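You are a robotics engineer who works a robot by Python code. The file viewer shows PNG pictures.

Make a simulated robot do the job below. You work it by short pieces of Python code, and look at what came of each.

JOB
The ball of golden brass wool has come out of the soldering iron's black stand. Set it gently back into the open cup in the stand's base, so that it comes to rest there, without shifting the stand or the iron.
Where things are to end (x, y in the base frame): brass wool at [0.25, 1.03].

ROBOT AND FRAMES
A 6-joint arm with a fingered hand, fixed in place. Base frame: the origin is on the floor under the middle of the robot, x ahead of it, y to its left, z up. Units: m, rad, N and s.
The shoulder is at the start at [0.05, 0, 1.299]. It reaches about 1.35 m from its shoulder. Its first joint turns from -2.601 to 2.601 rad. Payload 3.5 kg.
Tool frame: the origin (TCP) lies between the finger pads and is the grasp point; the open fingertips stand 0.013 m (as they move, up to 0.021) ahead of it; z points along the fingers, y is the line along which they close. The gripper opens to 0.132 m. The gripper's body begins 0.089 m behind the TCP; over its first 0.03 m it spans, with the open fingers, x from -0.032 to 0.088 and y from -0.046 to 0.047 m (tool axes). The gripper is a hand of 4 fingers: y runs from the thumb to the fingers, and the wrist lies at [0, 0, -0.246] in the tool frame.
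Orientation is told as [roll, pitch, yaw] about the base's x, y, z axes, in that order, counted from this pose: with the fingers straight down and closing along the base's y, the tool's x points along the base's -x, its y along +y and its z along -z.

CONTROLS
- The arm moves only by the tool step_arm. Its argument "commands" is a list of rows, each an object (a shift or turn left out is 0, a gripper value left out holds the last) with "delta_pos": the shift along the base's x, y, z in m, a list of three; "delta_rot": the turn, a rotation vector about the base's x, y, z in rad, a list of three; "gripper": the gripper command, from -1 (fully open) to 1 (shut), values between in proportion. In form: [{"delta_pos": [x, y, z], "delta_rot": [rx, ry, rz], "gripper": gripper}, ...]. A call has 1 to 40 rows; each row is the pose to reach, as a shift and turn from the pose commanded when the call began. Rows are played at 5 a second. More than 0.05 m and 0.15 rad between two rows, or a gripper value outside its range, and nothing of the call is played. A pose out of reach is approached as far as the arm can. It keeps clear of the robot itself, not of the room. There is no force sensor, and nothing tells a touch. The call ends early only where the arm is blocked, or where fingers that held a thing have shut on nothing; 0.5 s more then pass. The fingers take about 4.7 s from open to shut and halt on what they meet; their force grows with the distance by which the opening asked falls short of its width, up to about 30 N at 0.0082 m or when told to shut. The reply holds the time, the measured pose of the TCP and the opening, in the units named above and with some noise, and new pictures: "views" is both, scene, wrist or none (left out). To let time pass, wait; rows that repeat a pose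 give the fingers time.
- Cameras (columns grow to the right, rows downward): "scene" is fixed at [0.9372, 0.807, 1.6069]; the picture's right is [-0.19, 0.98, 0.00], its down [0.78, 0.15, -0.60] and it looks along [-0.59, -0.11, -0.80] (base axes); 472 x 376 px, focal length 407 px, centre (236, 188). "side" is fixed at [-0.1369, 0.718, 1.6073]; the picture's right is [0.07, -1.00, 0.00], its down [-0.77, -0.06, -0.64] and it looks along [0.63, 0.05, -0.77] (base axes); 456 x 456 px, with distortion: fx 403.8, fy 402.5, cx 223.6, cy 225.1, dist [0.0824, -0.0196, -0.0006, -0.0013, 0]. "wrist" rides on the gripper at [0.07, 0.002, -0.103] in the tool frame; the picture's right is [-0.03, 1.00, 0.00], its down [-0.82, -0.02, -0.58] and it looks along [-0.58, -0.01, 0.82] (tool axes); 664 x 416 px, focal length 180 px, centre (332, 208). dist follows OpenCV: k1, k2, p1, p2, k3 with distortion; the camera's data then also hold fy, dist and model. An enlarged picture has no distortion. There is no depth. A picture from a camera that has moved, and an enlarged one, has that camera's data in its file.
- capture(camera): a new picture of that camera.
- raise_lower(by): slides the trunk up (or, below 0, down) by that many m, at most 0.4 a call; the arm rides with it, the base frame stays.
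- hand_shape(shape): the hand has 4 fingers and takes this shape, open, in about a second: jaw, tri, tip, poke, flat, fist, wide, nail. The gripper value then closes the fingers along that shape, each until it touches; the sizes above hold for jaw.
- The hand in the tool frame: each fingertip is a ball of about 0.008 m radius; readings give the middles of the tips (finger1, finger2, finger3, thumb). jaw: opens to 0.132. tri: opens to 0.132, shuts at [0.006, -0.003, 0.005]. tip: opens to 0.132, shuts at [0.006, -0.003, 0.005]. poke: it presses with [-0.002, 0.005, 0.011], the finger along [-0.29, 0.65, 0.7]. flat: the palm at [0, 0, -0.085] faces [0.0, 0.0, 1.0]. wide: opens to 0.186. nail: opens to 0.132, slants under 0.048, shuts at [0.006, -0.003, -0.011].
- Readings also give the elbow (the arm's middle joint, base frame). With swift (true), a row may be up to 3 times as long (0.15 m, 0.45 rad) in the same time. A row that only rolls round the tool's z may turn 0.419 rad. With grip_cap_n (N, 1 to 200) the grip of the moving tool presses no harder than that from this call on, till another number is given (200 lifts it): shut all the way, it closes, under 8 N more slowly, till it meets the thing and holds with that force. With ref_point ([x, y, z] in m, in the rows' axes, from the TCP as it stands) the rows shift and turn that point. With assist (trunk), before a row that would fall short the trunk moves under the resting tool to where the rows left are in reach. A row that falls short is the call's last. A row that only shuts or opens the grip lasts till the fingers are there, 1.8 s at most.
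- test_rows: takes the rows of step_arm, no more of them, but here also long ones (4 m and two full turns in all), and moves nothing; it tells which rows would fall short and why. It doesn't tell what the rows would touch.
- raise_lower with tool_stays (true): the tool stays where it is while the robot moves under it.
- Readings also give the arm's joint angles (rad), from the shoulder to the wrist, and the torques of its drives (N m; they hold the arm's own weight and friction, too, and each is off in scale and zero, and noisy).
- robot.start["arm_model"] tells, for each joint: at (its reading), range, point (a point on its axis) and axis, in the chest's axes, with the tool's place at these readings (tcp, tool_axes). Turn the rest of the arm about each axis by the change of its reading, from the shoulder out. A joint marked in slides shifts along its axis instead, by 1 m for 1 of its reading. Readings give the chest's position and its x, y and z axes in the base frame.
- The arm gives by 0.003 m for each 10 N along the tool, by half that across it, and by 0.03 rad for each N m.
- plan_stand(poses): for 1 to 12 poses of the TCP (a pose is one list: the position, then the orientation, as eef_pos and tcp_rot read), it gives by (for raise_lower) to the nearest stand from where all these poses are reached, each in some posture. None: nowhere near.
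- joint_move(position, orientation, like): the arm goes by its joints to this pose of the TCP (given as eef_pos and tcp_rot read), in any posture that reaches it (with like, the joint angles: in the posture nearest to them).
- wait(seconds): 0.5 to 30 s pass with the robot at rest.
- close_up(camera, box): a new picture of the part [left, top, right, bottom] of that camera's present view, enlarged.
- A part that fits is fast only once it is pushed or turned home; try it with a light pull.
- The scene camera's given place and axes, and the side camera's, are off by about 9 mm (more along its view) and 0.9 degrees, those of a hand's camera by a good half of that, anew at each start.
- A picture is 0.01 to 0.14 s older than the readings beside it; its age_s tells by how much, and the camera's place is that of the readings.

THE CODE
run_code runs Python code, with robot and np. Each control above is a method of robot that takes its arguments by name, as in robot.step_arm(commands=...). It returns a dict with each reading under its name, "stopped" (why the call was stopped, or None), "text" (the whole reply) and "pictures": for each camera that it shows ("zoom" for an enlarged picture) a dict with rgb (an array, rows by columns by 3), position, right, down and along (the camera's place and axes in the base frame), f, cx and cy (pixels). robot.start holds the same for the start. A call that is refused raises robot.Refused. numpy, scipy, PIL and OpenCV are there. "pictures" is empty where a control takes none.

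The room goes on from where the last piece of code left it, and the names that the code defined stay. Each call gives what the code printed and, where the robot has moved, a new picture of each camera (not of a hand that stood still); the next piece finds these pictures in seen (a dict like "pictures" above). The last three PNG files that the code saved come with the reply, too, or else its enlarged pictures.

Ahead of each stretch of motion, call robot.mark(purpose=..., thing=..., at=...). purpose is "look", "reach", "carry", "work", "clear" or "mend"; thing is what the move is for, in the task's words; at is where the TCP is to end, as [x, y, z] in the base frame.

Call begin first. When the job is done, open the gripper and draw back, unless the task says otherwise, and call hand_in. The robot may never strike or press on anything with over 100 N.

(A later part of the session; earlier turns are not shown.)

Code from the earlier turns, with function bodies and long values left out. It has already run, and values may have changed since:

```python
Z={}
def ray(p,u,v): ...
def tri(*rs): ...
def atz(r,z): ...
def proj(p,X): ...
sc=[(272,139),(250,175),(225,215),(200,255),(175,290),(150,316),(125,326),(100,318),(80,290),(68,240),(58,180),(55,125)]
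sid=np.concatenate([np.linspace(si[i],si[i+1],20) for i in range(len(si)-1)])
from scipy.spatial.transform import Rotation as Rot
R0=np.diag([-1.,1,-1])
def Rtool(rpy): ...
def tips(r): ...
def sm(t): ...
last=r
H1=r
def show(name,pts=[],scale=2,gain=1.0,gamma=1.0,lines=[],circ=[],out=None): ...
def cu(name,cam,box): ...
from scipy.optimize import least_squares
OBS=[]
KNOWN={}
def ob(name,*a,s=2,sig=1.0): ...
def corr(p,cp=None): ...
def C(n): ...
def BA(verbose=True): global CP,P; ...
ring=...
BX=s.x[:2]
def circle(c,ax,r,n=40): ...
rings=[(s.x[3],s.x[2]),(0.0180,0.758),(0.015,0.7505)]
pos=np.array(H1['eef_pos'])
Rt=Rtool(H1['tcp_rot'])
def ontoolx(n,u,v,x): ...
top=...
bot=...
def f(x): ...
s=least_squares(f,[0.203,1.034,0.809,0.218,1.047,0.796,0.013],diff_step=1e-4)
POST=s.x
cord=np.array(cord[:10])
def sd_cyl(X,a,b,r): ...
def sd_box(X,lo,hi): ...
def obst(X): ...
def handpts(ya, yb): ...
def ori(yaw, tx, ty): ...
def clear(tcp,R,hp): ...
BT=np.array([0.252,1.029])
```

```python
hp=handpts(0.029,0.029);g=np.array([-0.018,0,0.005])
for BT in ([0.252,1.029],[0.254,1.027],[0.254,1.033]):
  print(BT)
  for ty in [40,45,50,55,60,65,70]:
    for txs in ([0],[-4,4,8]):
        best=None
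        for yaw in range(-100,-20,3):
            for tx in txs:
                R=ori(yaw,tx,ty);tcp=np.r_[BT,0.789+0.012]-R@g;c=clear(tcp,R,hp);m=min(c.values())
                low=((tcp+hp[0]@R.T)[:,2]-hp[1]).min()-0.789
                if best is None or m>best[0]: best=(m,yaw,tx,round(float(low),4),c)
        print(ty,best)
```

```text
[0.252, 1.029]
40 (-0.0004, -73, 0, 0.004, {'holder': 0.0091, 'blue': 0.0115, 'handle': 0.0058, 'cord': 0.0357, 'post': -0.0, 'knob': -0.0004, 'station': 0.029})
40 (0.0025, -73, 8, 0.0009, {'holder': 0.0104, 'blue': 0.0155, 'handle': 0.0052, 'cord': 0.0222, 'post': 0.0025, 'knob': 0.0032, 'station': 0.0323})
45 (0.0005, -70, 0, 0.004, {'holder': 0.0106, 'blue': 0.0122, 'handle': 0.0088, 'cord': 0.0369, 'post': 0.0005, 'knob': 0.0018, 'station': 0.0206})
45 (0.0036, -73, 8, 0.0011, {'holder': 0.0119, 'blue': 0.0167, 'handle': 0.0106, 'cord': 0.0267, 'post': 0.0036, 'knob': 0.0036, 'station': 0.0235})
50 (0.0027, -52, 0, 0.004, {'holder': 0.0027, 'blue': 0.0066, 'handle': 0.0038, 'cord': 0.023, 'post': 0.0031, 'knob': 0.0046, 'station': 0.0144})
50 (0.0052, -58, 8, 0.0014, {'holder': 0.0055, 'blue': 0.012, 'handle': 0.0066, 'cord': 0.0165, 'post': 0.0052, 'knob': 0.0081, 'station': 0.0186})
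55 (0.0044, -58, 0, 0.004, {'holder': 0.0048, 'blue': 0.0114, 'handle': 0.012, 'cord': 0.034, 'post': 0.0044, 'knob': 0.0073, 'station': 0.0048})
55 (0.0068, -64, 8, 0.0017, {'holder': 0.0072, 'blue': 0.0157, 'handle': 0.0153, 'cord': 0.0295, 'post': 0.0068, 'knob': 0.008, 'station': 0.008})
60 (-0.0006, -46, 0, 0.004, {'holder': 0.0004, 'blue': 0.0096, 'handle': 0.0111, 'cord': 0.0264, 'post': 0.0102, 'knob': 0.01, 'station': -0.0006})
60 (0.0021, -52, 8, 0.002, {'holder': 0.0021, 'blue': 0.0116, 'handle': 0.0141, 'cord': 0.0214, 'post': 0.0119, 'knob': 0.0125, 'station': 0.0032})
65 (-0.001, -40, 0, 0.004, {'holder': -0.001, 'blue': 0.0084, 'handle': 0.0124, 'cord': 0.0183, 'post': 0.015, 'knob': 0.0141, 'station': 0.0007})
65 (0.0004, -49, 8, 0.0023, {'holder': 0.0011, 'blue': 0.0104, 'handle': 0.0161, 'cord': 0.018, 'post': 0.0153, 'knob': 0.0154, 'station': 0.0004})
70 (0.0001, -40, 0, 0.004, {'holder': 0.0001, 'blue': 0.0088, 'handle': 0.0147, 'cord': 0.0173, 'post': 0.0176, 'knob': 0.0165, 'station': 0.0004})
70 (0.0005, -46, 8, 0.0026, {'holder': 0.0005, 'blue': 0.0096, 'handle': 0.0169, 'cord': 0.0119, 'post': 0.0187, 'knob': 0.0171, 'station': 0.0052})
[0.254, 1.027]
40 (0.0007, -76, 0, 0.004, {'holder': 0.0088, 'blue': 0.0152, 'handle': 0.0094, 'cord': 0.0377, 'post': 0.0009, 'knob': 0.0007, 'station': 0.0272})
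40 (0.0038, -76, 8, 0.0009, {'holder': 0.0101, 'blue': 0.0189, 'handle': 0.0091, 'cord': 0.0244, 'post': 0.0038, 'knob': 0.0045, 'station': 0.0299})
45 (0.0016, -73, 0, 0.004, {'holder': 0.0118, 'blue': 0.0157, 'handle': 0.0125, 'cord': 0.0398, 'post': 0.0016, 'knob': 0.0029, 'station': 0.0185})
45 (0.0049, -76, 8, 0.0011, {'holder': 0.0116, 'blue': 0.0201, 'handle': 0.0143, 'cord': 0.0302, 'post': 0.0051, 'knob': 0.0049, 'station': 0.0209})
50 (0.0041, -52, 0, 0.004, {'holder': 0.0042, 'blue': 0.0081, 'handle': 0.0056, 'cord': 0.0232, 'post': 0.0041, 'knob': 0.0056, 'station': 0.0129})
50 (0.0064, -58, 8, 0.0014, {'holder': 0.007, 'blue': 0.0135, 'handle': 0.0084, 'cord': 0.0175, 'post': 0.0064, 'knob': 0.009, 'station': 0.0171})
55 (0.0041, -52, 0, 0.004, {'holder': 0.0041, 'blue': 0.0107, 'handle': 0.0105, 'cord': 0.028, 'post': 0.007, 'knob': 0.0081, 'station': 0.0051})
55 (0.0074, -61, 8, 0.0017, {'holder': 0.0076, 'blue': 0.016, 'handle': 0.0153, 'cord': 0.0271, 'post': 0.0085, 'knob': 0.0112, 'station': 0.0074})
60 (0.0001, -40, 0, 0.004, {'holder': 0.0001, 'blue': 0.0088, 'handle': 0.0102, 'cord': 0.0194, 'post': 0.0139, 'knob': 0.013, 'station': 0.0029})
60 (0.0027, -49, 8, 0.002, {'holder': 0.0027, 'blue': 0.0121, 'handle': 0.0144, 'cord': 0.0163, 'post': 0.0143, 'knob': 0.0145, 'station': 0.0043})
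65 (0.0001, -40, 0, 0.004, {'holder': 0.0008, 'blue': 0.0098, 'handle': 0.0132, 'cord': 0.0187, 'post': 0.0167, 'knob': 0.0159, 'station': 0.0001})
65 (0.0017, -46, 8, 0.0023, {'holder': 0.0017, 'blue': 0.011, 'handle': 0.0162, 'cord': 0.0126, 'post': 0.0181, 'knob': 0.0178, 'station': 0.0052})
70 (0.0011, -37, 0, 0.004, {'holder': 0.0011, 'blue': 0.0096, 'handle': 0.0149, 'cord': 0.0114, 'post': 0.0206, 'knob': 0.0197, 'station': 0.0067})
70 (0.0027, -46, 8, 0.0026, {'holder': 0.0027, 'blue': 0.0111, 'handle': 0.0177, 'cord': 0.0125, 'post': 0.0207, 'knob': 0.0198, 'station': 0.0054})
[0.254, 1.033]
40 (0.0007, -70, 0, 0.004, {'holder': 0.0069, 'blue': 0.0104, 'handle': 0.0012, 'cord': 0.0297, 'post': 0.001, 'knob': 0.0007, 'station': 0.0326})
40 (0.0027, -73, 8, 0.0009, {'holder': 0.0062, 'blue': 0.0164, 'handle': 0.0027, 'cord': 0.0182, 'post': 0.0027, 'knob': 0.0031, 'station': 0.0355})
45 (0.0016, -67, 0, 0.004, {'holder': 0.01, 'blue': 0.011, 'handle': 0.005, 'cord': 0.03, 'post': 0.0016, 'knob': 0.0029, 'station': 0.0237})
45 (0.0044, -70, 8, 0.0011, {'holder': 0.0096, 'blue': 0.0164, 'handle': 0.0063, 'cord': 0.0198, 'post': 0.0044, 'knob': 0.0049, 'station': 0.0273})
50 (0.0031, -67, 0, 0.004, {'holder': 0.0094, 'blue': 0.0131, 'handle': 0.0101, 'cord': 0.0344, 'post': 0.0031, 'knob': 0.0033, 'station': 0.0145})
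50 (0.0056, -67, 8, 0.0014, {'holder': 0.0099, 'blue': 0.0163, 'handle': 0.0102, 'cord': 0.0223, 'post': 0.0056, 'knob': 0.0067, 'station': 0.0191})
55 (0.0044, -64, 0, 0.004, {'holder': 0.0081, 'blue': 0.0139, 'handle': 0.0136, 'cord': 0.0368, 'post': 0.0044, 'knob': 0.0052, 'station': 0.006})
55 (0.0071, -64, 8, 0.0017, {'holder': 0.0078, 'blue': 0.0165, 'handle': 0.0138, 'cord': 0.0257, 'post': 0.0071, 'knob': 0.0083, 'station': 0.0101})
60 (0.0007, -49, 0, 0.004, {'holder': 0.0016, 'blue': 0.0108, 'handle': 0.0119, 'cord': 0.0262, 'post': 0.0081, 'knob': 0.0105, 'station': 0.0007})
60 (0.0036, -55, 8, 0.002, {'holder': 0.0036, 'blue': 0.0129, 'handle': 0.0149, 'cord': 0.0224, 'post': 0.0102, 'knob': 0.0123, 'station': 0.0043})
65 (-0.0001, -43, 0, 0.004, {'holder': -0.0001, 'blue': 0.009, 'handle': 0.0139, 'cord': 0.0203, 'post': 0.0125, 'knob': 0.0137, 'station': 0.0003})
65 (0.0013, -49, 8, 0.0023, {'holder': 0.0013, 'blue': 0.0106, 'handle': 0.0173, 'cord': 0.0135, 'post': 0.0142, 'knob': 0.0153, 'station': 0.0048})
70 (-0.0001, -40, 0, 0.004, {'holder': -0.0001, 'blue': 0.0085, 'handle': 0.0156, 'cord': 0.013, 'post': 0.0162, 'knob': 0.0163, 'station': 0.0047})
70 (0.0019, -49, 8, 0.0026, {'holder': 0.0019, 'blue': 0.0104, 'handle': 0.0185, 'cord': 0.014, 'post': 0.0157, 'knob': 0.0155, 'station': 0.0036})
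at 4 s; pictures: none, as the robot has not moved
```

```python
LW=0.2463
def cur(): return np.array(last['eef_pos']),Rtool(last['tcp_rot'])
def mkrows(wfun,Rfun,n,gfun=None):
    p0,Rc=cur();w0=p0-LW*Rc[:,2];rows=[]
    for i in range(n):
        t=(i+1)/n;R=Rfun(t);w=np.r_[wfun(t)[:2],w0[2]];p=w+LW*R[:,2]
        row={'delta_pos':(p-p0).tolist(),'delta_rot':Rot.from_matrix(R@Rc.T).as_rotvec().tolist()}
        if gfun: row['gripper']=float(gfun(t))
        rows.append(row)
    return rows
def goto(tcp,R1,n,gfun=None):
    p0,Rc=cur();w0=p0-LW*Rc[:,2];w1=tcp-LW*R1[:,2];rv=Rot.from_matrix(R1@Rc.T).as_rotvec()
    return mkrows(lambda t:w0+(w1-w0)*sm(t),lambda t:Rot.from_rotvec(rv*sm(t)).as_matrix()@Rc,n,gfun)
Rp=ori(-90,2,52);tcp_pick=np.r_[BX,0.762]-Rp@g;print(Rp,tcp_pick,tcp_pick-LW*Rp[:,2])
rows=goto(tcp_pick,Rp,20)
t=robot.test_rows(commands=rows);print(t['text'])
if t['text'].startswith('every'):
    robot.mark(purpose='reach',thing='brass wool',at=tcp_pick.tolist())
    r=robot.step_arm(commands=rows);last=r;print(r['text'])
    H2=r;cu('si_h2','side',[130,40,330,240]);cu('sc_h2','scene',[150,100,380,290]);cu('wr_h2','wrist',[232,150,432,275])
    if r['stopped'] is None:
        r=robot.raise_lower(by=float(tcp_pick[2]+0.035-r['eef_pos'][2]));last=r;print(r['text'])
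```

```text
[[-0.      0.9994 -0.0349]
 [ 0.6157  0.0275  0.7875]
 [ 0.788  -0.0215 -0.6153]] [0.6256 0.8517 0.7793] [0.6342 0.6577 0.9308]
every row is in reach
fingertips at the last pose, as now bent (base frame): [[0.662, 0.866, 1.158], [0.662, 0.844, 1.13], [0.59, 0.842, 1.131], [0.587, 0.864, 1.16]]
time: 8.3
eef_pos: [0.6249, 0.8512, 1.1483]
tcp_rot: [-0.03, 0.906, -1.571]
opening: 0.0655
shape: tip
fingertips: [[0.0174, 0.0409, 0.0059], [-0.0183, 0.0408, 0.0047], [-0.0178, -0.0406, 0.0057], [0.0181, -0.0409, 0.0051]]
joint angles: [-0.845, 0.0, 0.204, 0.195, 0.724, -0.967, 0.595]
joint torques: [0.29, 0.02, 0.22, 0.17, 0.71, 0.59, -0.05]
elbow: [0.5694, 0.5853, 1.2996]
joints allow a turn about the tool's z of: [2.269, -3.491]
trunk travel left (down, up): [-0.964, 0.006]
chest position: [-0.0001, 0.0002, 1.2988]
chest axes: [[1.0, 0.0, 0.0], [0.0, 1.0, 0.0001], [0.0, -0.0001, 1.0]]
time: 12.4
eef_pos: [0.6262, 0.8505, 0.8135]
tcp_rot: [-0.036, 0.908, -1.574]
opening: 0.0655
shape: tip
fingertips: [[0.0174, 0.0409, 0.0059], [-0.0183, 0.0408, 0.0047], [-0.0178, -0.0406, 0.0057], [0.0181, -0.0409, 0.0051]]
joint angles: [-0.843, 0.0, 0.204, 0.195, 0.728, -0.969, 0.593]
joint torques: [0.35, 0.02, 0.06, 0.03, 0.61, 0.47, 0.06]
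elbow: [0.5678, 0.5831, 0.9631]
trunk travel left (down, up): [-0.63, 0.34]
chest position: [0.0002, 0.0, 0.9647]
chest axes: [[1.0, 0.0, -0.0001], [0.0, 1.0, -0.0001], [0.0001, 0.0001, 1.0]]
at 12 s; pictures: scene, wrist, side, 047_zoom.png, 048_zoom.png, 049_zoom.png
```

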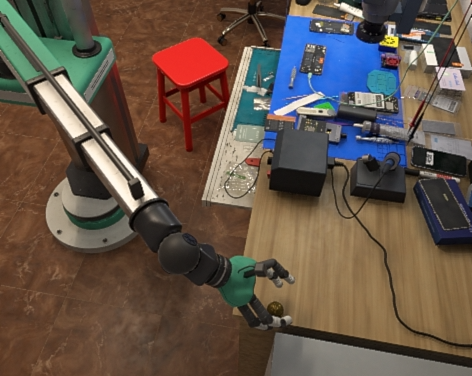

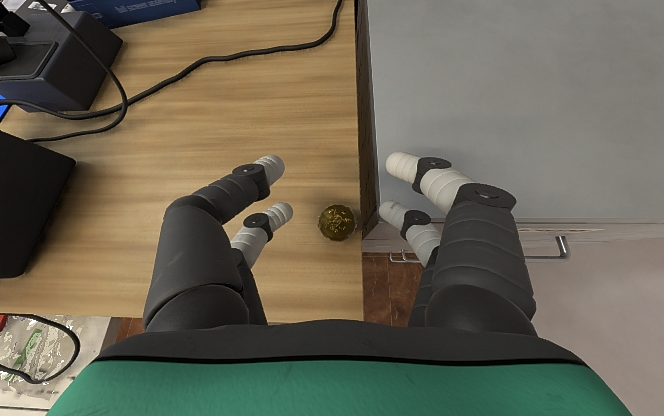

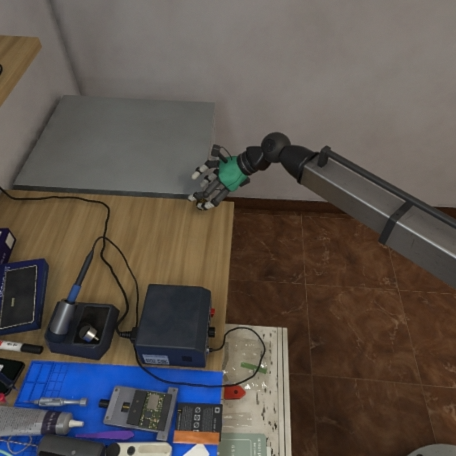

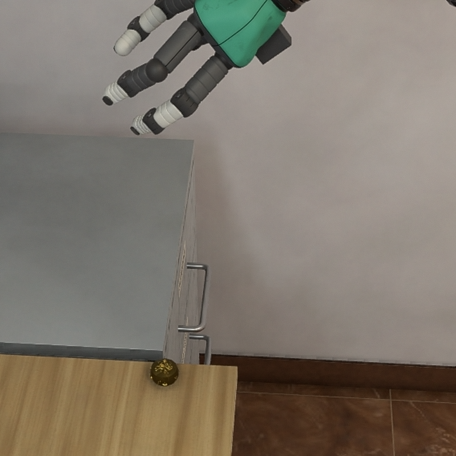

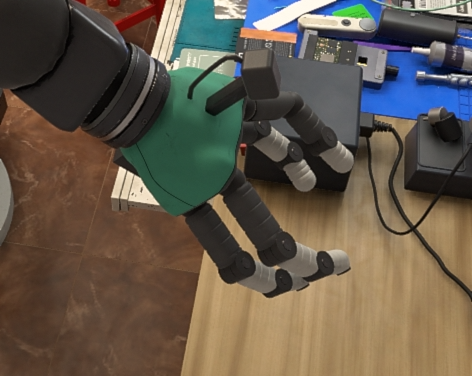

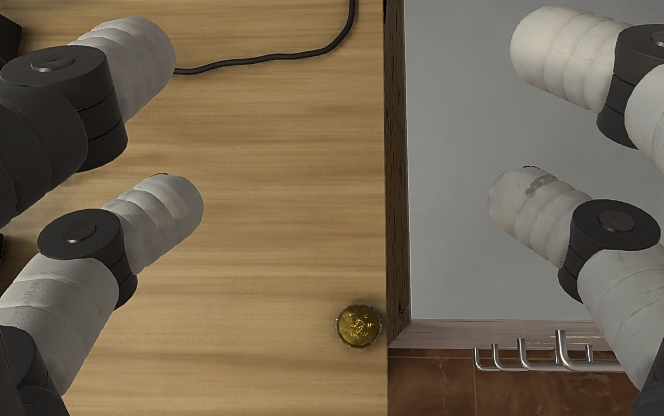

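```python
H3=last;T3=tips(H3);print(T3)
cu('wr_3','wrist',[245,140,435,259]);cu('sc_3','scene',[235,255,325,335]);cu('wr_3s','wrist',[0,0,190,119])
for n in ['wr_3','sc_3']:
    c=C(n)
    show(n,lines=[[proj(c,q) for q in circle([*BX,z],[0,0,1],r)] for r,z in [(0.016,0.766)]],circ=[(proj(c,t),0.008*c['f']/((t-c['position'])@c['along'])) for t in T3],gain=1.3,gamma=0.8)
c=C('wr_3s');show('wr_3s',[proj(c,P[k]) for k in ['rimA','rimB','b_top','b_top2','b_bot','mouth','ironend','bluetop']]+[proj(c,q) for q in cord],gain=1.8,gamma=0.7)
```

```text
[[0.6669 0.8669 0.8227]
 [0.6668 0.844  0.7953]
 [0.5854 0.843  0.7969]
 [0.5852 0.8646 0.8255]]
at 12 s; pictures: wr_3.png, sc_3.png, wr_3s.png
```

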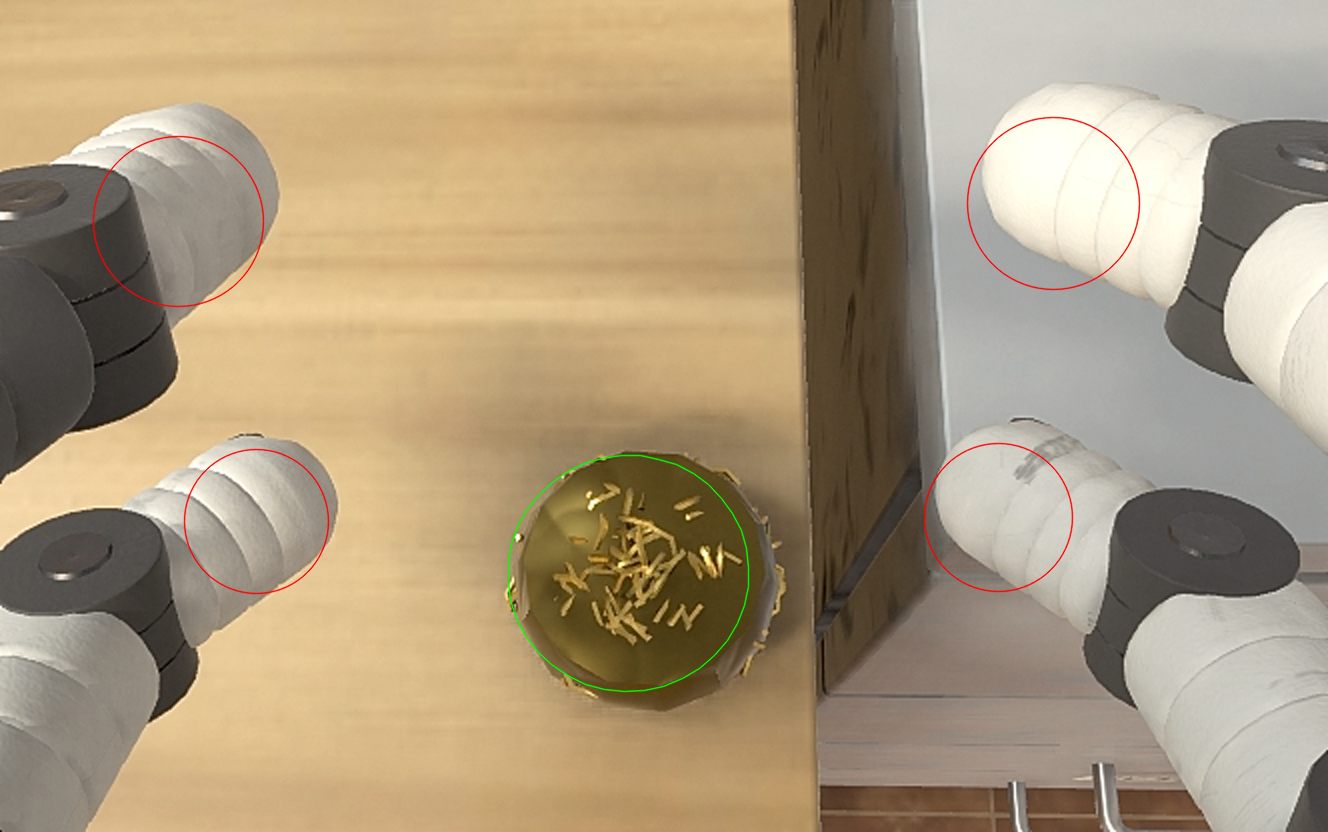

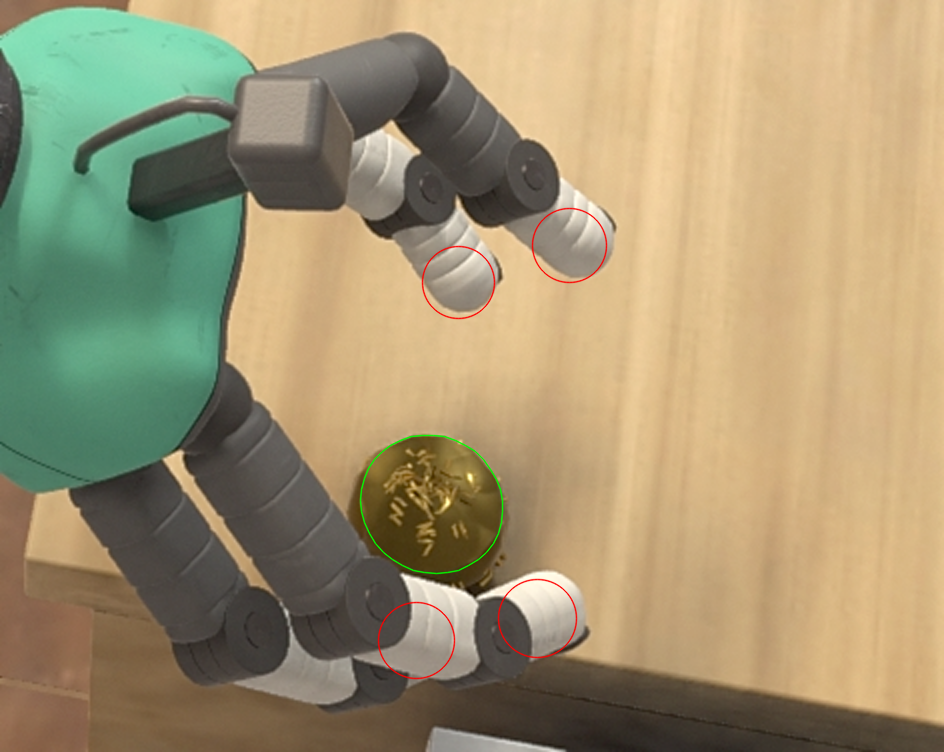

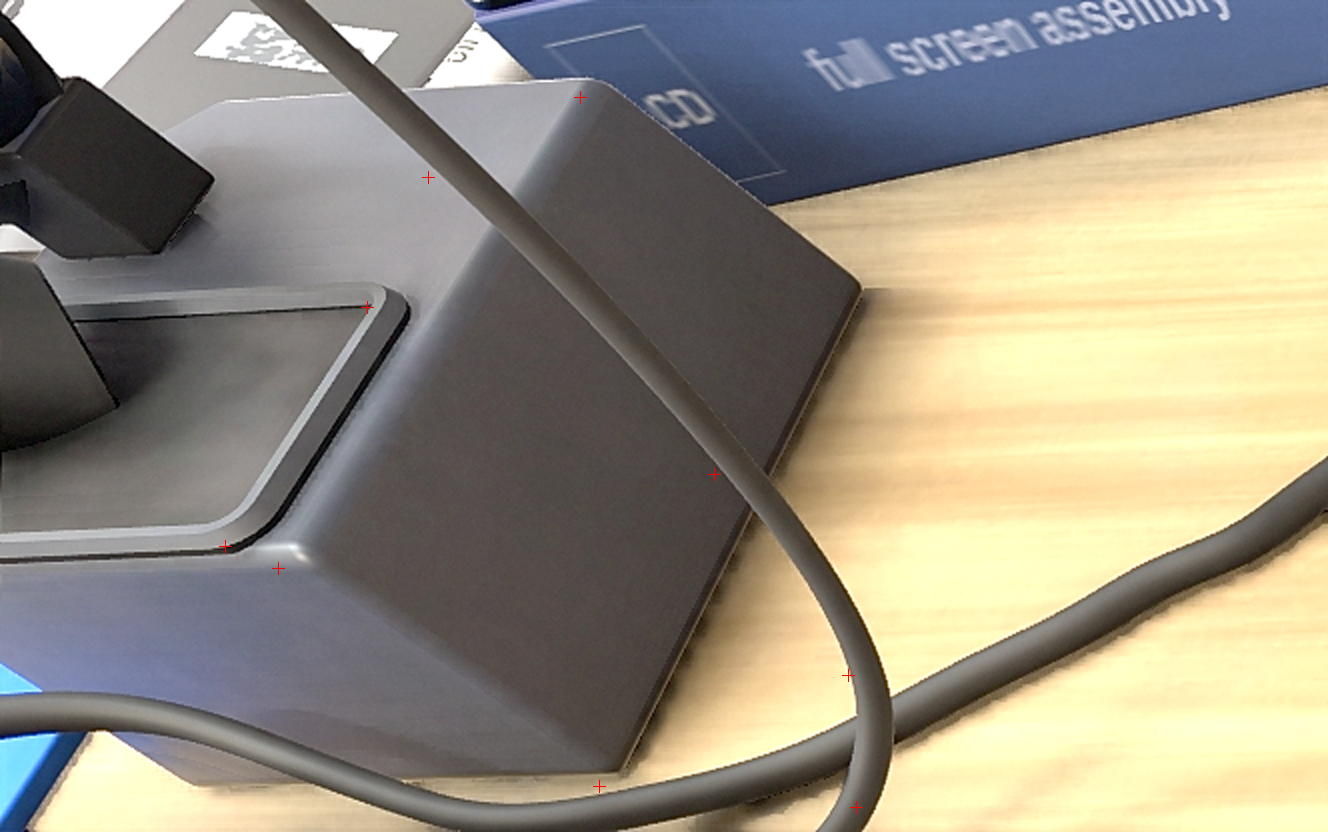

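```python
for n in ['wr_f1','wr_h2','wr_3']:
    p=Z[n];pos,Rt=p['pose'];print(n,(p['position']-pos)@Rt,p['along']@Rt,p['right']@Rt)
for i,nm in enumerate(['f1','f2','f3','th']): KNOWN['3'+nm]=T3[i];KNOWN['2'+nm]=tips(H2)[i]
ob('3th','wr_3',(193,188),'sc_3',(576,241),sig=1.5);ob('3f1','wr_3',(1068,168),'sc_3',(548,609),sig=1.5);ob('3f3','wr_3',(266,508),'sc_3',(461,276),sig=1.5);ob('3f2','wr_3',(1010,494),sig=1.5)
ob('2th','sc_h2',(342,162),'wr_h2',(135,56),s=1,sig=1.5);ob('2f3','sc_h2',(304,180),'wr_h2',(169,207),s=1,sig=1.5);ob('2f1','sc_h2',(338,262),'wr_h2',(551,47),'si_h2',(123,47),s=1,sig=1.5)
ob('ringc','wr_3',(643,569),'sc_3',(432,504),'si_c',(288,486),'wr_c',(945,424),'wr_h2',(716,651))
ob('rimA','wr_3s',(233,533),sig=3);ob('rimB','wr_3s',(381,293),sig=3);ob('b_top','wr_3s',(297,550),sig=3);ob('b_top2','wr_3s',(592,85),sig=3);ob('b_bot','wr_3s',(618,770),sig=3)
ob('postfoot','wr_3s',(118,405),'sc_cup2',(455,412),sig=3)
BA()
print('pinch mid',(P['3f2']+P['3f3'])/2,(T3[1]+T3[2])/2)
```

```text
wr_f1 [ 0.0677  0.0014 -0.104 ] [-0.579  -0.0164  0.8151] [-0.0271  0.9997  0.0009]
wr_h2 [ 0.0689  0.0036 -0.103 ] [-0.5773 -0.0146  0.8164] [-0.0254  0.9996 -0.0002]
wr_3 [ 0.0699  0.0026 -0.1028] [-0.5774 -0.0149  0.8163] [-0.0241  0.9998  0.0012]
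[[ 0.0034  0.0054 -0.0086 -0.0068  0.0108  0.0065]
 [-0.0039  0.0016  0.0052 -0.0021 -0.005   0.0014]
 [-0.0015  0.0062  0.0016  0.0018 -0.0099 -0.0013]] rms 0.42163335175968925
  resid ('0f2', 'sc_hand') [ 3.276  -0.2323]
b_bot [0.2878 0.9987 0.75  ]
b_top [0.2834 1.0056 0.7888]
b_top2 [0.2829 1.1272 0.7887]
balltop [0.6257 0.8434 0.769 ]
bluetop [0.2799 1.0586 0.8726]
cab [0.6714 0.851  0.749 ]
f1dip [0.5489 0.6042 1.0648]
f1pip [0.548  0.6108 1.0981]
holderbase [0.2037 1.0893 0.8182]
ironend [0.3385 1.0345 0.9132]
matcorner [0.1646 0.7506 0.7514]
mouth [0.25   1.0708 0.8543]
pin [0.1996 1.0127 0.7926]
postfoot [0.2316 1.0423 0.7896]
rimA [0.2757 1.0079 0.7912]
rimB [0.2748 1.0639 0.7917]
rimC [0.1898 1.0073 0.79  ]
rimD [0.1886 1.0639 0.7894]
ringc [0.6268 0.8438 0.7651]
screw [0.1093 0.956  0.7709]
speck [0.1475 0.9436 0.7517]
stA [0.306  0.9197 0.8467]
stB [0.1718 0.9193 0.8452]
stC [0.3069 0.8054 0.847 ]
tcorner [0.65   0.7548 0.7492]
thdip [0.5485 0.5113 1.0692]
pinch mid [0.6263 0.844  0.7962] [0.6261 0.8435 0.7961]
at 12 s; pictures: none, as the robot has not moved
```

```python
r=robot.raise_lower(by=-0.035);last=r;print(r['text']);print(tips(r))
rows=[{'gripper':float(v)} for v in [0.08,0.16,0.24,0.31,0.37,0.42,0.46,0.50,0.54,0.58,0.62,0.65]]
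r=robot.step_arm(commands=rows,grip_cap_n=6);last=r;print(r['text']);H4=r;T4=tips(r);print(T4)
cu('wr_4','wrist',[245,140,435,259]);cu('sc_4','scene',[235,260,325,340]);cu('si_4','side',[170,160,250,240])
for n in ['wr_4','sc_4','si_4']: show(n,gain=1.3,gamma=0.8)
```

```text
time: 13.4
eef_pos: [0.6257, 0.8499, 0.7785]
tcp_rot: [-0.036, 0.908, -1.574]
opening: 0.0655
shape: tip
fingertips: [[0.0174, 0.0409, 0.0059], [-0.0183, 0.0408, 0.0047], [-0.0178, -0.0406, 0.0057], [0.0181, -0.0409, 0.0051]]
joint angles: [-0.843, 0.0, 0.204, 0.195, 0.728, -0.969, 0.593]
joint torques: [-0.05, 0.03, 0.03, 0.16, 0.54, 0.47, 0.09]
elbow: [0.5681, 0.5826, 0.9297]
trunk travel left (down, up): [-0.595, 0.375]
chest position: [0.0002, -0.0002, 0.9305]
chest axes: [[1.0, 0.0, 0.0], [0.0, 1.0, 0.0], [0.0, 0.0, 1.0]]
[[0.6664 0.8663 0.7877]
 [0.6663 0.8434 0.7603]
 [0.5849 0.8424 0.7619]
 [0.5847 0.864  0.7905]]
time: 31.4
eef_pos: [0.6257, 0.8499, 0.7785]
tcp_rot: [-0.037, 0.908, -1.573]
opening: 0.0325
shape: tip
fingertips: [[0.0175, 0.0159, 0.003], [-0.0178, 0.0241, 0.0052], [-0.0176, -0.0239, 0.0054], [0.0182, -0.0215, 0.0043]]
joint angles: [-0.843, 0.0, 0.204, 0.195, 0.728, -0.97, 0.593]
joint torques: [0.14, 0.03, 0.17, 0.21, 0.64, 0.58, 0.02]
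elbow: [0.5681, 0.5826, 0.9297]
joints allow a turn about the tool's z of: [2.269, -3.491]
trunk travel left (down, up): [-0.595, 0.375]
chest position: [0.0002, -0.0002, 0.9305]
chest axes: [[1.0, 0.0, 0.0], [0.0, 1.0, 0.0], [0.0, 0.0, 1.0]]
[[0.6415 0.8635 0.7901]
 [0.6496 0.8437 0.7607]
 [0.6016 0.8427 0.7618]
 [0.6041 0.8639 0.7907]]
at 33 s; pictures: scene, wrist, side, wr_4.png, sc_4.png, si_4.png
```

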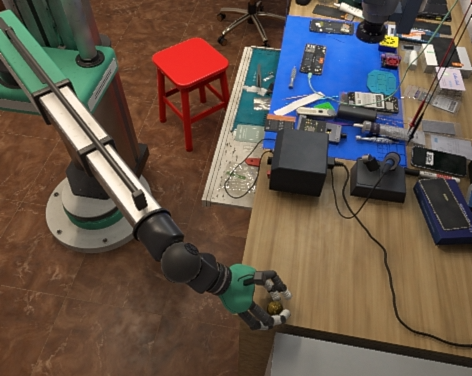

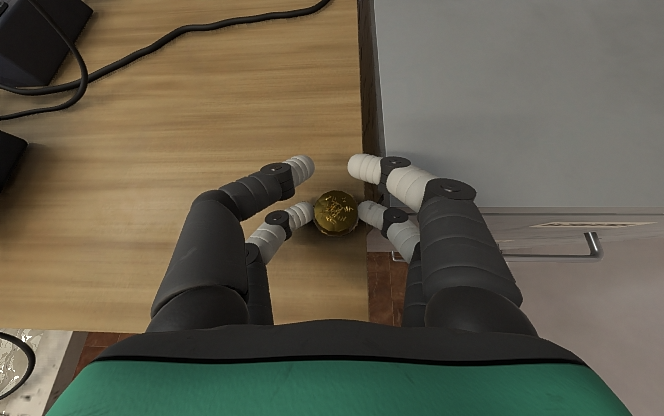

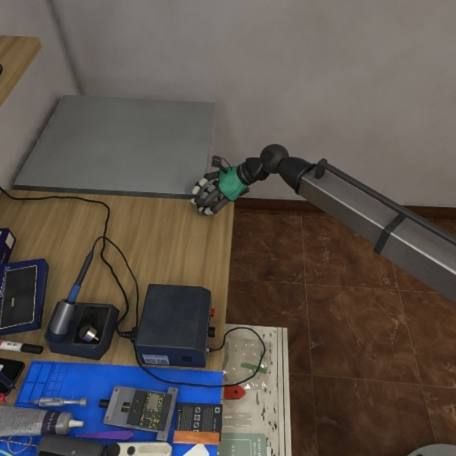

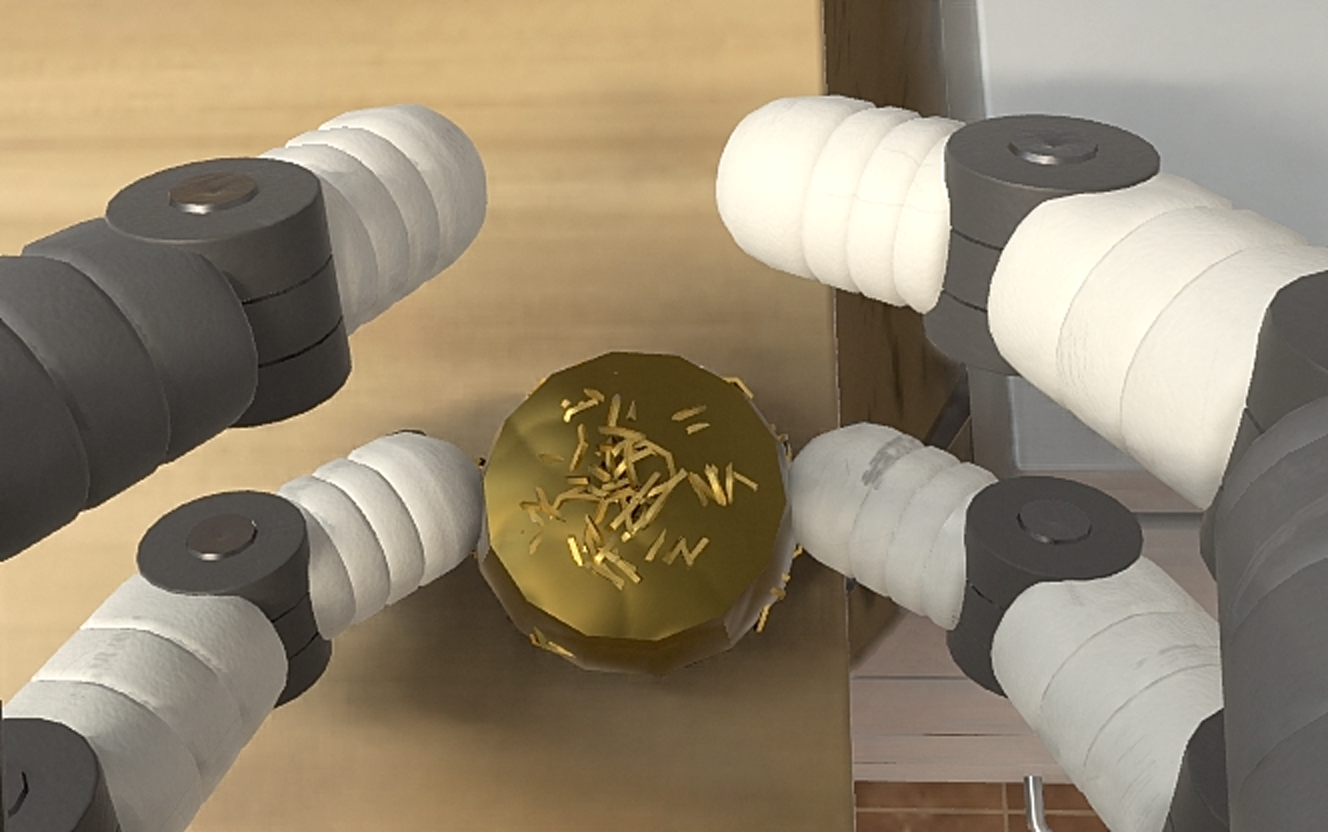

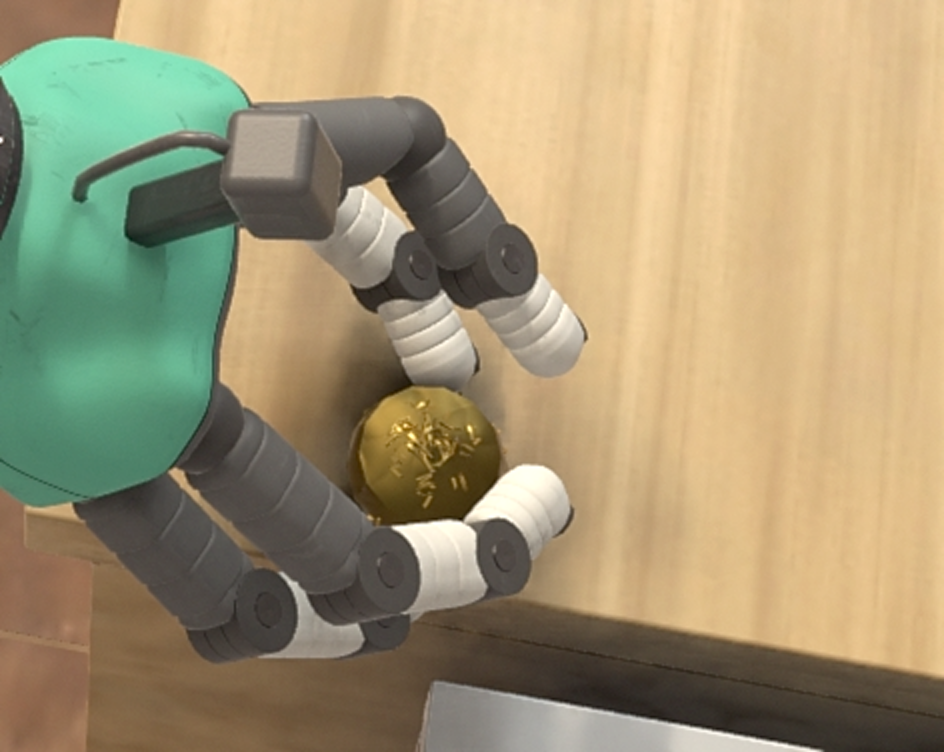

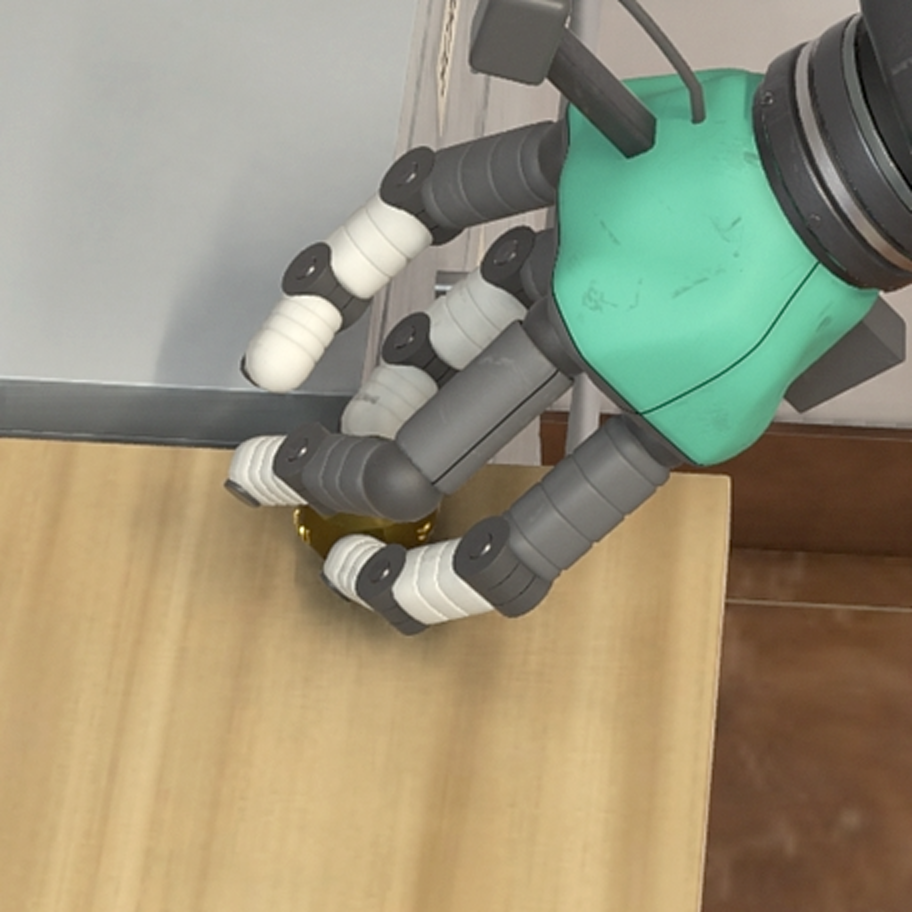

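```python
def tray(n,u,v):
    o,d=ray(C(n),u/2,v/2);pos,Rt=Z[n]['pose'];return (o-pos)@Rt,d@Rt
print('box front',tri(tray('sc_f1',205,318),tray('si_4',800,412),tray('si_h2',528,128)))
print('box back',tri(tray('sc_f1',145,183),tray('si_4',897,367),tray('si_h2',582,92)))
print('body corner',tri(tray('sc_f1',95,220),tray('si_4',705,465),tray('si_h2',482,135)))
print('f3 pip',tri(tray('si_4',481,545),tray('wr_4',-10,790)),'f3 dip',tri(tray('si_4',381,571),tray('wr_4',222,535)))
print('th dip',tri(tray('si_4',298,450),tray('wr_4',213,188),tray('sc_4',512,257)),'th pip',tri(tray('si_4',400,482),tray('sc_4',412,130)))
print('f1 pip',tri(tray('si_4',405,174),tray('sc_4',390,568)))
def f(x):
    out=[]
    for D,c in ((top,x[:3]),(bot,x[3:6])):
        pts=circle(c,x[:3]-x[3:6],x[6],720)
        for n in D:
            for u,v in D[n]:
                o,d=ray(C(n),u/2,v/2);out.append(np.linalg.norm(np.cross(pts-o,d),axis=1).min())
    return out
fpost=f
POST=least_squares(fpost,POST,diff_step=1e-4).x;print(POST)
cord=[]
for a in sc:
    r=ray(C('sc_iron'),*a);e=[tri(r,ray(C('si_iron'),*b)) for b in sid];i=np.argmin([q[1][0] for q in e]);cord.append(e[i][0])
cord=np.array(cord[:10]);print(cord)
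```

```text
box front (array([-0.0519, -0.0064, -0.104 ]), [0.0010844168507162875, 0.0014350071866883318, 0.0011496288332719857])
box back (array([-0.051 , -0.0083, -0.133 ]), [0.0001006610626439867, 0.0012982931976969663, 0.0012692498617999667])
body corner (array([-0.0298, -0.0362, -0.0951]), [0.0013364187197813112, 0.002556777109687162, 0.0024417612399403365])
f3 pip (array([-0.0089, -0.0487, -0.0421]), [0.00016989464719415433, 0.00016989464719414547]) f3 dip (array([-0.0095, -0.0395, -0.0102]), [6.518124251946307e-05, 6.518124251945e-05])
th dip (array([ 0.0272, -0.0309, -0.0147]), [5.380755273727284e-05, 0.0003679091382064334, 0.0003638268998515529]) th pip (array([ 0.0208, -0.0517, -0.0423]), [0.00041229390501775485, 0.0004122939050177472])
f1 pip (array([ 0.0282,  0.0471, -0.0409]), [0.000249779920641939, 0.00024977992064192017])
[0.2058 1.0344 0.8091 0.2217 1.0509 0.7898 0.0146]
[[0.3381 1.0347 0.9132]
 [0.3709 1.0205 0.9208]
 [0.3807 1.0138 0.8976]
 [0.3875 1.0085 0.8693]
 [0.3897 1.0029 0.8373]
 [0.3872 0.997  0.8056]
 [0.3784 0.9891 0.7792]
 [0.3648 0.9776 0.7636]
 [0.338  0.9677 0.751 ]
 [0.2971 0.9602 0.7447]]
at 33 s; pictures: none, as the robot has not moved
```

```python
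from scipy.optimize import minimize
def handpts2(ya,yb):
    p,r_=handpts(ya,yb);k=~((p[:,0]==-0.03)&(p[:,1]==-0.014));p=p[k];r_=r_[k]
    ex=[[-0.050,y,z] for y in (-0.006,0,0.006) for z in np.linspace(-0.106,-0.131,6)]
    return np.r_[p,ex],np.r_[r_,[0.003]*len(ex)]
def obst(X):
    return dict(holder=sd_cyl(X,P['holderbase'],P['mouth'],0.0185),blue=sd_cyl(X,P['mouth'],P['bluetop'],0.009),handle=sd_cyl(X,P['bluetop'],P['ironend'],0.007),
      cord=np.min([sd_cyl(X,cord[i],cord[i+1],0.003) for i in range(len(cord)-1)],0),post=sd_cyl(X,POST[:3],POST[3:6],POST[6]),
      knob=np.linalg.norm(X-(POST[:3]+[-0.0025,-0.007,-0.003]),axis=1)-0.014,station=sd_box(X,[0.168,0.785,0.75],P['stA']+[0.002,0.0015,0.001]))
hp=handpts2(0.029,0.029)
for BT in ([0.254,1.030],[0.256,1.030],[0.256,1.034]):
  print(BT)
  for tx in [2,5,7]:
    best=None
    for ty in range(46,58,1):
        for yaw in range(-76,-46,2):
                R=ori(yaw,tx,ty);tcp=np.r_[BT,0.789+0.013]-R@g;c=clear(tcp,R,hp);m=min(c.values())
                if best is None or m>best[0]: best=(m,yaw,tx,ty,c)
    print(best)
```

```text
[0.254, 1.03]
(0.0044, -60, 2, 53, {'holder': 0.0044, 'blue': 0.0107, 'handle': 0.0097, 'cord': 0.0298, 'post': 0.0047, 'knob': 0.0071, 'station': 0.0047})
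(0.0053, -62, 5, 53, {'holder': 0.0053, 'blue': 0.0123, 'handle': 0.0109, 'cord': 0.0274, 'post': 0.0057, 'knob': 0.0072, 'station': 0.0067})
(0.0062, -64, 7, 53, {'holder': 0.0062, 'blue': 0.0138, 'handle': 0.012, 'cord': 0.0268, 'post': 0.0063, 'knob': 0.007, 'station': 0.0068})
[0.256, 1.03]
(0.0052, -60, 2, 53, {'holder': 0.0057, 'blue': 0.0119, 'handle': 0.0103, 'cord': 0.0288, 'post': 0.0052, 'knob': 0.0089, 'station': 0.0058})
(0.0066, -62, 5, 54, {'holder': 0.0066, 'blue': 0.0138, 'handle': 0.0126, 'cord': 0.0279, 'post': 0.0067, 'knob': 0.009, 'station': 0.0074})
(0.0074, -64, 7, 54, {'holder': 0.0074, 'blue': 0.0152, 'handle': 0.0136, 'cord': 0.0274, 'post': 0.0074, 'knob': 0.0088, 'station': 0.0075})
[0.256, 1.034]
(0.005, -60, 2, 54, {'holder': 0.005, 'blue': 0.0118, 'handle': 0.0095, 'cord': 0.0268, 'post': 0.0052, 'knob': 0.0073, 'station': 0.0075})
(0.0059, -62, 5, 53, {'holder': 0.006, 'blue': 0.0131, 'handle': 0.0093, 'cord': 0.0234, 'post': 0.0059, 'knob': 0.0075, 'station': 0.0105})
(0.0067, -64, 7, 54, {'holder': 0.0068, 'blue': 0.0149, 'handle': 0.0115, 'cord': 0.0242, 'post': 0.0067, 'knob': 0.0074, 'station': 0.0098})
at 33 s; pictures: none, as the robot has not moved
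```

```python
from scipy.special import comb
BT=np.array([0.254,1.031]);Rf=ori(-63,5,53)
lever=np.array([-0.0177,0,0.0053+LW])
wf=np.r_[BT,0.8025]-Rf@lever;WZ=wf[2]+0.005;print('wrist final',wf)
hph=handpts2(0.021,0.0245)
_,Rg=cur()
bp=np.array([[0.012*np.cos(a),0.012*np.sin(a),z] for a in np.linspace(0,2*np.pi,10,endpoint=False) for z in (-0.0057,0.001)])@Rg+[-0.0177,0,0.0053]
hpb=(np.r_[hph[0],bp],np.r_[hph[1],[0.006]*len(bp)])
def clear2(w,R,hp):
    X=w+LW*R[:,2]+hp[0]@R.T;o=obst(X);o['stand']=sd_box(X,[0.18,1.002,0.7],[0.285,1.13,0.7918]);o['table']=X[:,2]-0.758
    o['plug']=sd_box(X,[0.19,0.92,0.7],[0.235,0.985,0.805])
    return {k:round(float((v-hp[1]).min()),4) for k,v in o.items()}
def bez(K,t):
    n=len(K)-1;return sum(comb(n,i)*t**i*(1-t)**(n-i)*K[i] for i in range(n+1))
def st(q,wz):
    R=ori(q[2],q[4],q[3]);w=np.r_[q[:2]-(R@lever)[:2],wz];return w,R
b0=(T4[1]+T4[2])/2
q0=np.array([b0[0],b0[1],-90,52,2]);q1=np.array([*BT,-63,53,5]);SC=np.array([0.05,0.05,10,10])
def K_(x):
    m=x.reshape(3,4)*SC;return np.array([q0]+[np.r_[m[i],t] for i,t in enumerate((3,4,5))]+[q1])
ts=1-(1-np.linspace(0,1,30))**1.7
def cost(x):
    K=K_(x);c=0;B=[];W=[]
    for t in ts:
        w,R=st(bez(K,t),WZ);b=w+R@lever;B.append(b);W.append(w)
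        d=np.linalg.norm(b[:2]-BT)
        if d<0.28:
            need=min(0.025,0.006+0.2*d)
            c+=sum(max(0,need-v)**2 for v in clear2f(w,R).values())*3000
    return c+np.linalg.norm(np.diff(B,axis=0),axis=1).sum()+0.5*np.linalg.norm(np.diff(W,axis=0),axis=1).sum()+0.0005*((np.diff(K[:,:4]/SC,2,axis=0))**2).sum()
def clear2f(w,R,hp=hpb):
    X=w+LW*R[:,2]+hp[0]@R.T;o=obst(X);o['stand']=sd_box(X,[0.18,1.002,0.7],[0.285,1.13,0.7918]);o['table']=X[:,2]-0.758
    o['plug']=sd_box(X,[0.19,0.92,0.7],[0.235,0.985,0.805])
    return {k:float((v-hp[1]).min()) for k,v in o.items()}
x0=(np.array([[0.5,0.86,-82,66],[0.33,0.88,-70,80],[0.28,0.98,-63,60]])/SC).ravel()
s=minimize(cost,x0,method='L-BFGS-B',options=dict(maxiter=40,eps=1e-4));KC=K_(s.x);print(s.fun,KC)
for t in np.linspace(0,1,26):
    q=bez(KC,t);w,R=st(q,WZ);c=clear2(w,R,hpb);print(round(t,2),w+R@lever,q[2:4].round(1),w[:2],sorted(c.items(),key=lambda a:a[1])[:3])
```

```text
wrist final [0.3596 0.8721 0.9675]
1.111081826722789 [[  0.6256   0.8432 -90.      52.       2.    ]
 [  0.4569   0.925  -78.9639  65.2559   3.    ]
 [  0.3463   0.9665 -83.2731  83.2454   4.    ]
 [  0.3969   0.912  -91.405   89.2375   5.    ]
 [  0.254    1.031  -63.      53.       5.    ]]
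0.0 [0.6256 0.8432 0.8037] [-90.  52.] [0.6344 0.6559] [('table', 0.034), ('cord', 0.2375), ('station', 0.2569)]
0.04 [0.5992 0.8559 0.8109] [-88.4  54.2] [0.6141 0.6628] [('table', 0.0408), ('cord', 0.2109), ('station', 0.2318)]
0.08 [0.574  0.8677 0.8186] [-87.   56.4] [0.5945 0.669 ] [('table', 0.048), ('cord', 0.1864), ('station', 0.2083)]
0.12 [0.5503 0.8787 0.8266] [-85.9  58.7] [0.5757 0.6745] [('table', 0.0556), ('cord', 0.1646), ('station', 0.1862)]
0.16 [0.5279 0.8887 0.8349] [-85.1  60.9] [0.5576 0.6794] [('table', 0.0635), ('cord', 0.1447), ('station', 0.1652)]
0.2 [0.5072 0.8977 0.8433] [-84.4  63.2] [0.5403 0.6836] [('table', 0.0715), ('cord', 0.1262), ('station', 0.1459)]
0.24 [0.4879 0.9058 0.8518] [-84.   65.4] [0.524  0.6873] [('table', 0.0795), ('cord', 0.1101), ('station', 0.1285)]
0.28 [0.4702 0.913  0.8601] [-83.7  67.5] [0.5087 0.6905] [('table', 0.0875), ('cord', 0.0967), ('station', 0.1132)]
0.32 [0.4541 0.9192 0.8681] [-83.5  69.5] [0.4943 0.6932] [('cord', 0.0865), ('table', 0.0952), ('station', 0.1001)]
0.36 [0.4394 0.9247 0.8757] [-83.4  71.4] [0.481  0.6956] [('cord', 0.076), ('station', 0.0892), ('table', 0.1025)]
0.4 [0.4261 0.9295 0.8826] [-83.4  73.1] [0.4688 0.6977] [('cord', 0.0667), ('station', 0.0805), ('handle', 0.1059)]
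0.44 [0.4141 0.9336 0.8888] [-83.4  74.6] [0.4577 0.6996] [('cord', 0.0599), ('station', 0.0735), ('handle', 0.0974)]
0.48 [0.4033 0.9372 0.8941] [-83.4  75.9] [0.4477 0.7016] [('cord', 0.0551), ('station', 0.0678), ('handle', 0.0906)]
0.52 [0.3935 0.9404 0.8982] [-83.4  76.9] [0.4388 0.7037] [('cord', 0.0514), ('station', 0.0635), ('handle', 0.0852)]
0.56 [0.3844 0.9435 0.901 ] [-83.2  77.5] [0.4309 0.7061] [('cord', 0.0479), ('station', 0.06), ('handle', 0.0779)]
0.6 [0.3759 0.9465 0.9023] [-83.   77.8] [0.4241 0.7091] [('cord', 0.0452), ('station', 0.0567), ('handle', 0.0712)]
0.64 [0.3678 0.9497 0.902 ] [-82.5  77.8] [0.4182 0.7129] [('cord', 0.0432), ('station', 0.0531), ('handle', 0.0652)]
0.68 [0.3597 0.9534 0.8999] [-81.9  77.3] [0.4132 0.7178] [('cord', 0.0422), ('station', 0.0491), ('handle', 0.0598)]
0.72 [0.3513 0.9577 0.8959] [-81.   76.3] [0.4088 0.7243] [('cord', 0.0391), ('station', 0.0444), ('handle', 0.0549)]
0.76 [0.3424 0.9629 0.8897] [-79.8  74.8] [0.4048 0.733 ] [('cord', 0.0332), ('station', 0.0393), ('handle', 0.0495)]
0.8 [0.3325 0.9693 0.8814] [-78.2  72.8] [0.401  0.7443] [('cord', 0.0286), ('station', 0.0335), ('handle', 0.0368)]
0.84 [0.3212 0.9773 0.8709] [-76.2  70.2] [0.3967 0.7591] [('cord', 0.0224), ('handle', 0.0254), ('station', 0.0267)]
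0.88 [0.3082 0.9871 0.858 ] [-73.8  67. ] [0.3915 0.7783] [('station', 0.0196), ('handle', 0.02), ('cord', 0.0222)]
0.92 [0.293 0.999 0.843] [-70.8  63. ] [0.3845 0.8029] [('station', 0.0145), ('handle', 0.0153), ('cord', 0.0216)]
0.96 [0.2751 1.0136 0.8261] [-67.2  58.4] [0.3744 0.8338] [('blue', 0.009), ('handle', 0.0108), ('station', 0.0136)]
1.0 [0.254  1.031  0.8075] [-63.  53.] [0.3596 0.8721] [('holder', -0.0014), ('stand', 0.0036), ('blue', 0.0062)]
at 33 s; pictures: none, as the robot has not moved
```

```python
def handpts3(ys):
    # ys: tip |y| of f1,f2,f3,thumb
    out=handpts2(ys[0],ys[1]);p=out[0].copy();p2=handpts2(ys[3],ys[2])[0]
    p[21:42]=p2[21:42];p[63:84]=p2[63:84];return p,out[1]
hs=[handpts3([0.016,0.0241,0.0239,0.0215]),handpts3([0.022,0.0245,0.0245,0.0245]),handpts3([0.0285]*4)]
hu=(np.concatenate([hs[0][0][:84],hs[1][0][:84],hs[2][0]]),np.concatenate([hs[0][1][:84],hs[1][1][:84],hs[2][1]]))
for BT in ([0.254,1.030],[0.256,1.030],[0.254,1.027],[0.256,1.027],[0.252,1.027]):
  print(BT)
  for tx in [5,7]:
    best=None
    for ty in range(42,57,1):
        for yaw in range(-86,-54,2):
                R=ori(yaw,tx,ty);tcp=np.r_[BT,0.8025]-R@g;c=clear(tcp,R,hu);m=min(c.values())
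                if best is None or m>best[0]: best=(m,yaw,tx,ty,c)
    print(best)
```

```text
[0.254, 1.03]
(0.0037, -70, 5, 46, {'holder': 0.0039, 'blue': 0.0094, 'handle': 0.0082, 'cord': 0.0283, 'post': 0.0037, 'knob': 0.0037, 'station': 0.0135})
(0.004, -70, 7, 45, {'holder': 0.0041, 'blue': 0.0095, 'handle': 0.0071, 'cord': 0.0242, 'post': 0.004, 'knob': 0.0043, 'station': 0.0164})
[0.256, 1.03]
(0.0047, -70, 5, 46, {'holder': 0.0048, 'blue': 0.0103, 'handle': 0.0086, 'cord': 0.0271, 'post': 0.0047, 'knob': 0.0054, 'station': 0.0135})
(0.0053, -72, 7, 46, {'holder': 0.0054, 'blue': 0.0118, 'handle': 0.0098, 'cord': 0.026, 'post': 0.0055, 'knob': 0.0053, 'station': 0.0134})
[0.254, 1.027]
(0.0045, -70, 5, 49, {'holder': 0.005, 'blue': 0.0117, 'handle': 0.0129, 'cord': 0.0339, 'post': 0.0045, 'knob': 0.0053, 'station': 0.0056})
(0.0051, -72, 7, 49, {'holder': 0.0055, 'blue': 0.013, 'handle': 0.014, 'cord': 0.0331, 'post': 0.0054, 'knob': 0.0051, 'station': 0.0055})
[0.256, 1.027]
(0.0053, -70, 5, 49, {'holder': 0.0058, 'blue': 0.0127, 'handle': 0.0134, 'cord': 0.0329, 'post': 0.0053, 'knob': 0.007, 'station': 0.0056})
(0.0059, -74, 7, 47, {'holder': 0.0071, 'blue': 0.0141, 'handle': 0.0139, 'cord': 0.0317, 'post': 0.006, 'knob': 0.0059, 'station': 0.0084})
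[0.252, 1.027]
(0.0037, -68, 5, 49, {'holder': 0.0037, 'blue': 0.0101, 'handle': 0.0112, 'cord': 0.0328, 'post': 0.0039, 'knob': 0.0044, 'station': 0.0065})
(0.0042, -70, 7, 48, {'holder': 0.0043, 'blue': 0.0109, 'handle': 0.0114, 'cord': 0.0307, 'post': 0.0042, 'knob': 0.0042, 'station': 0.0084})
at 33 s; pictures: none, as the robot has not moved
```

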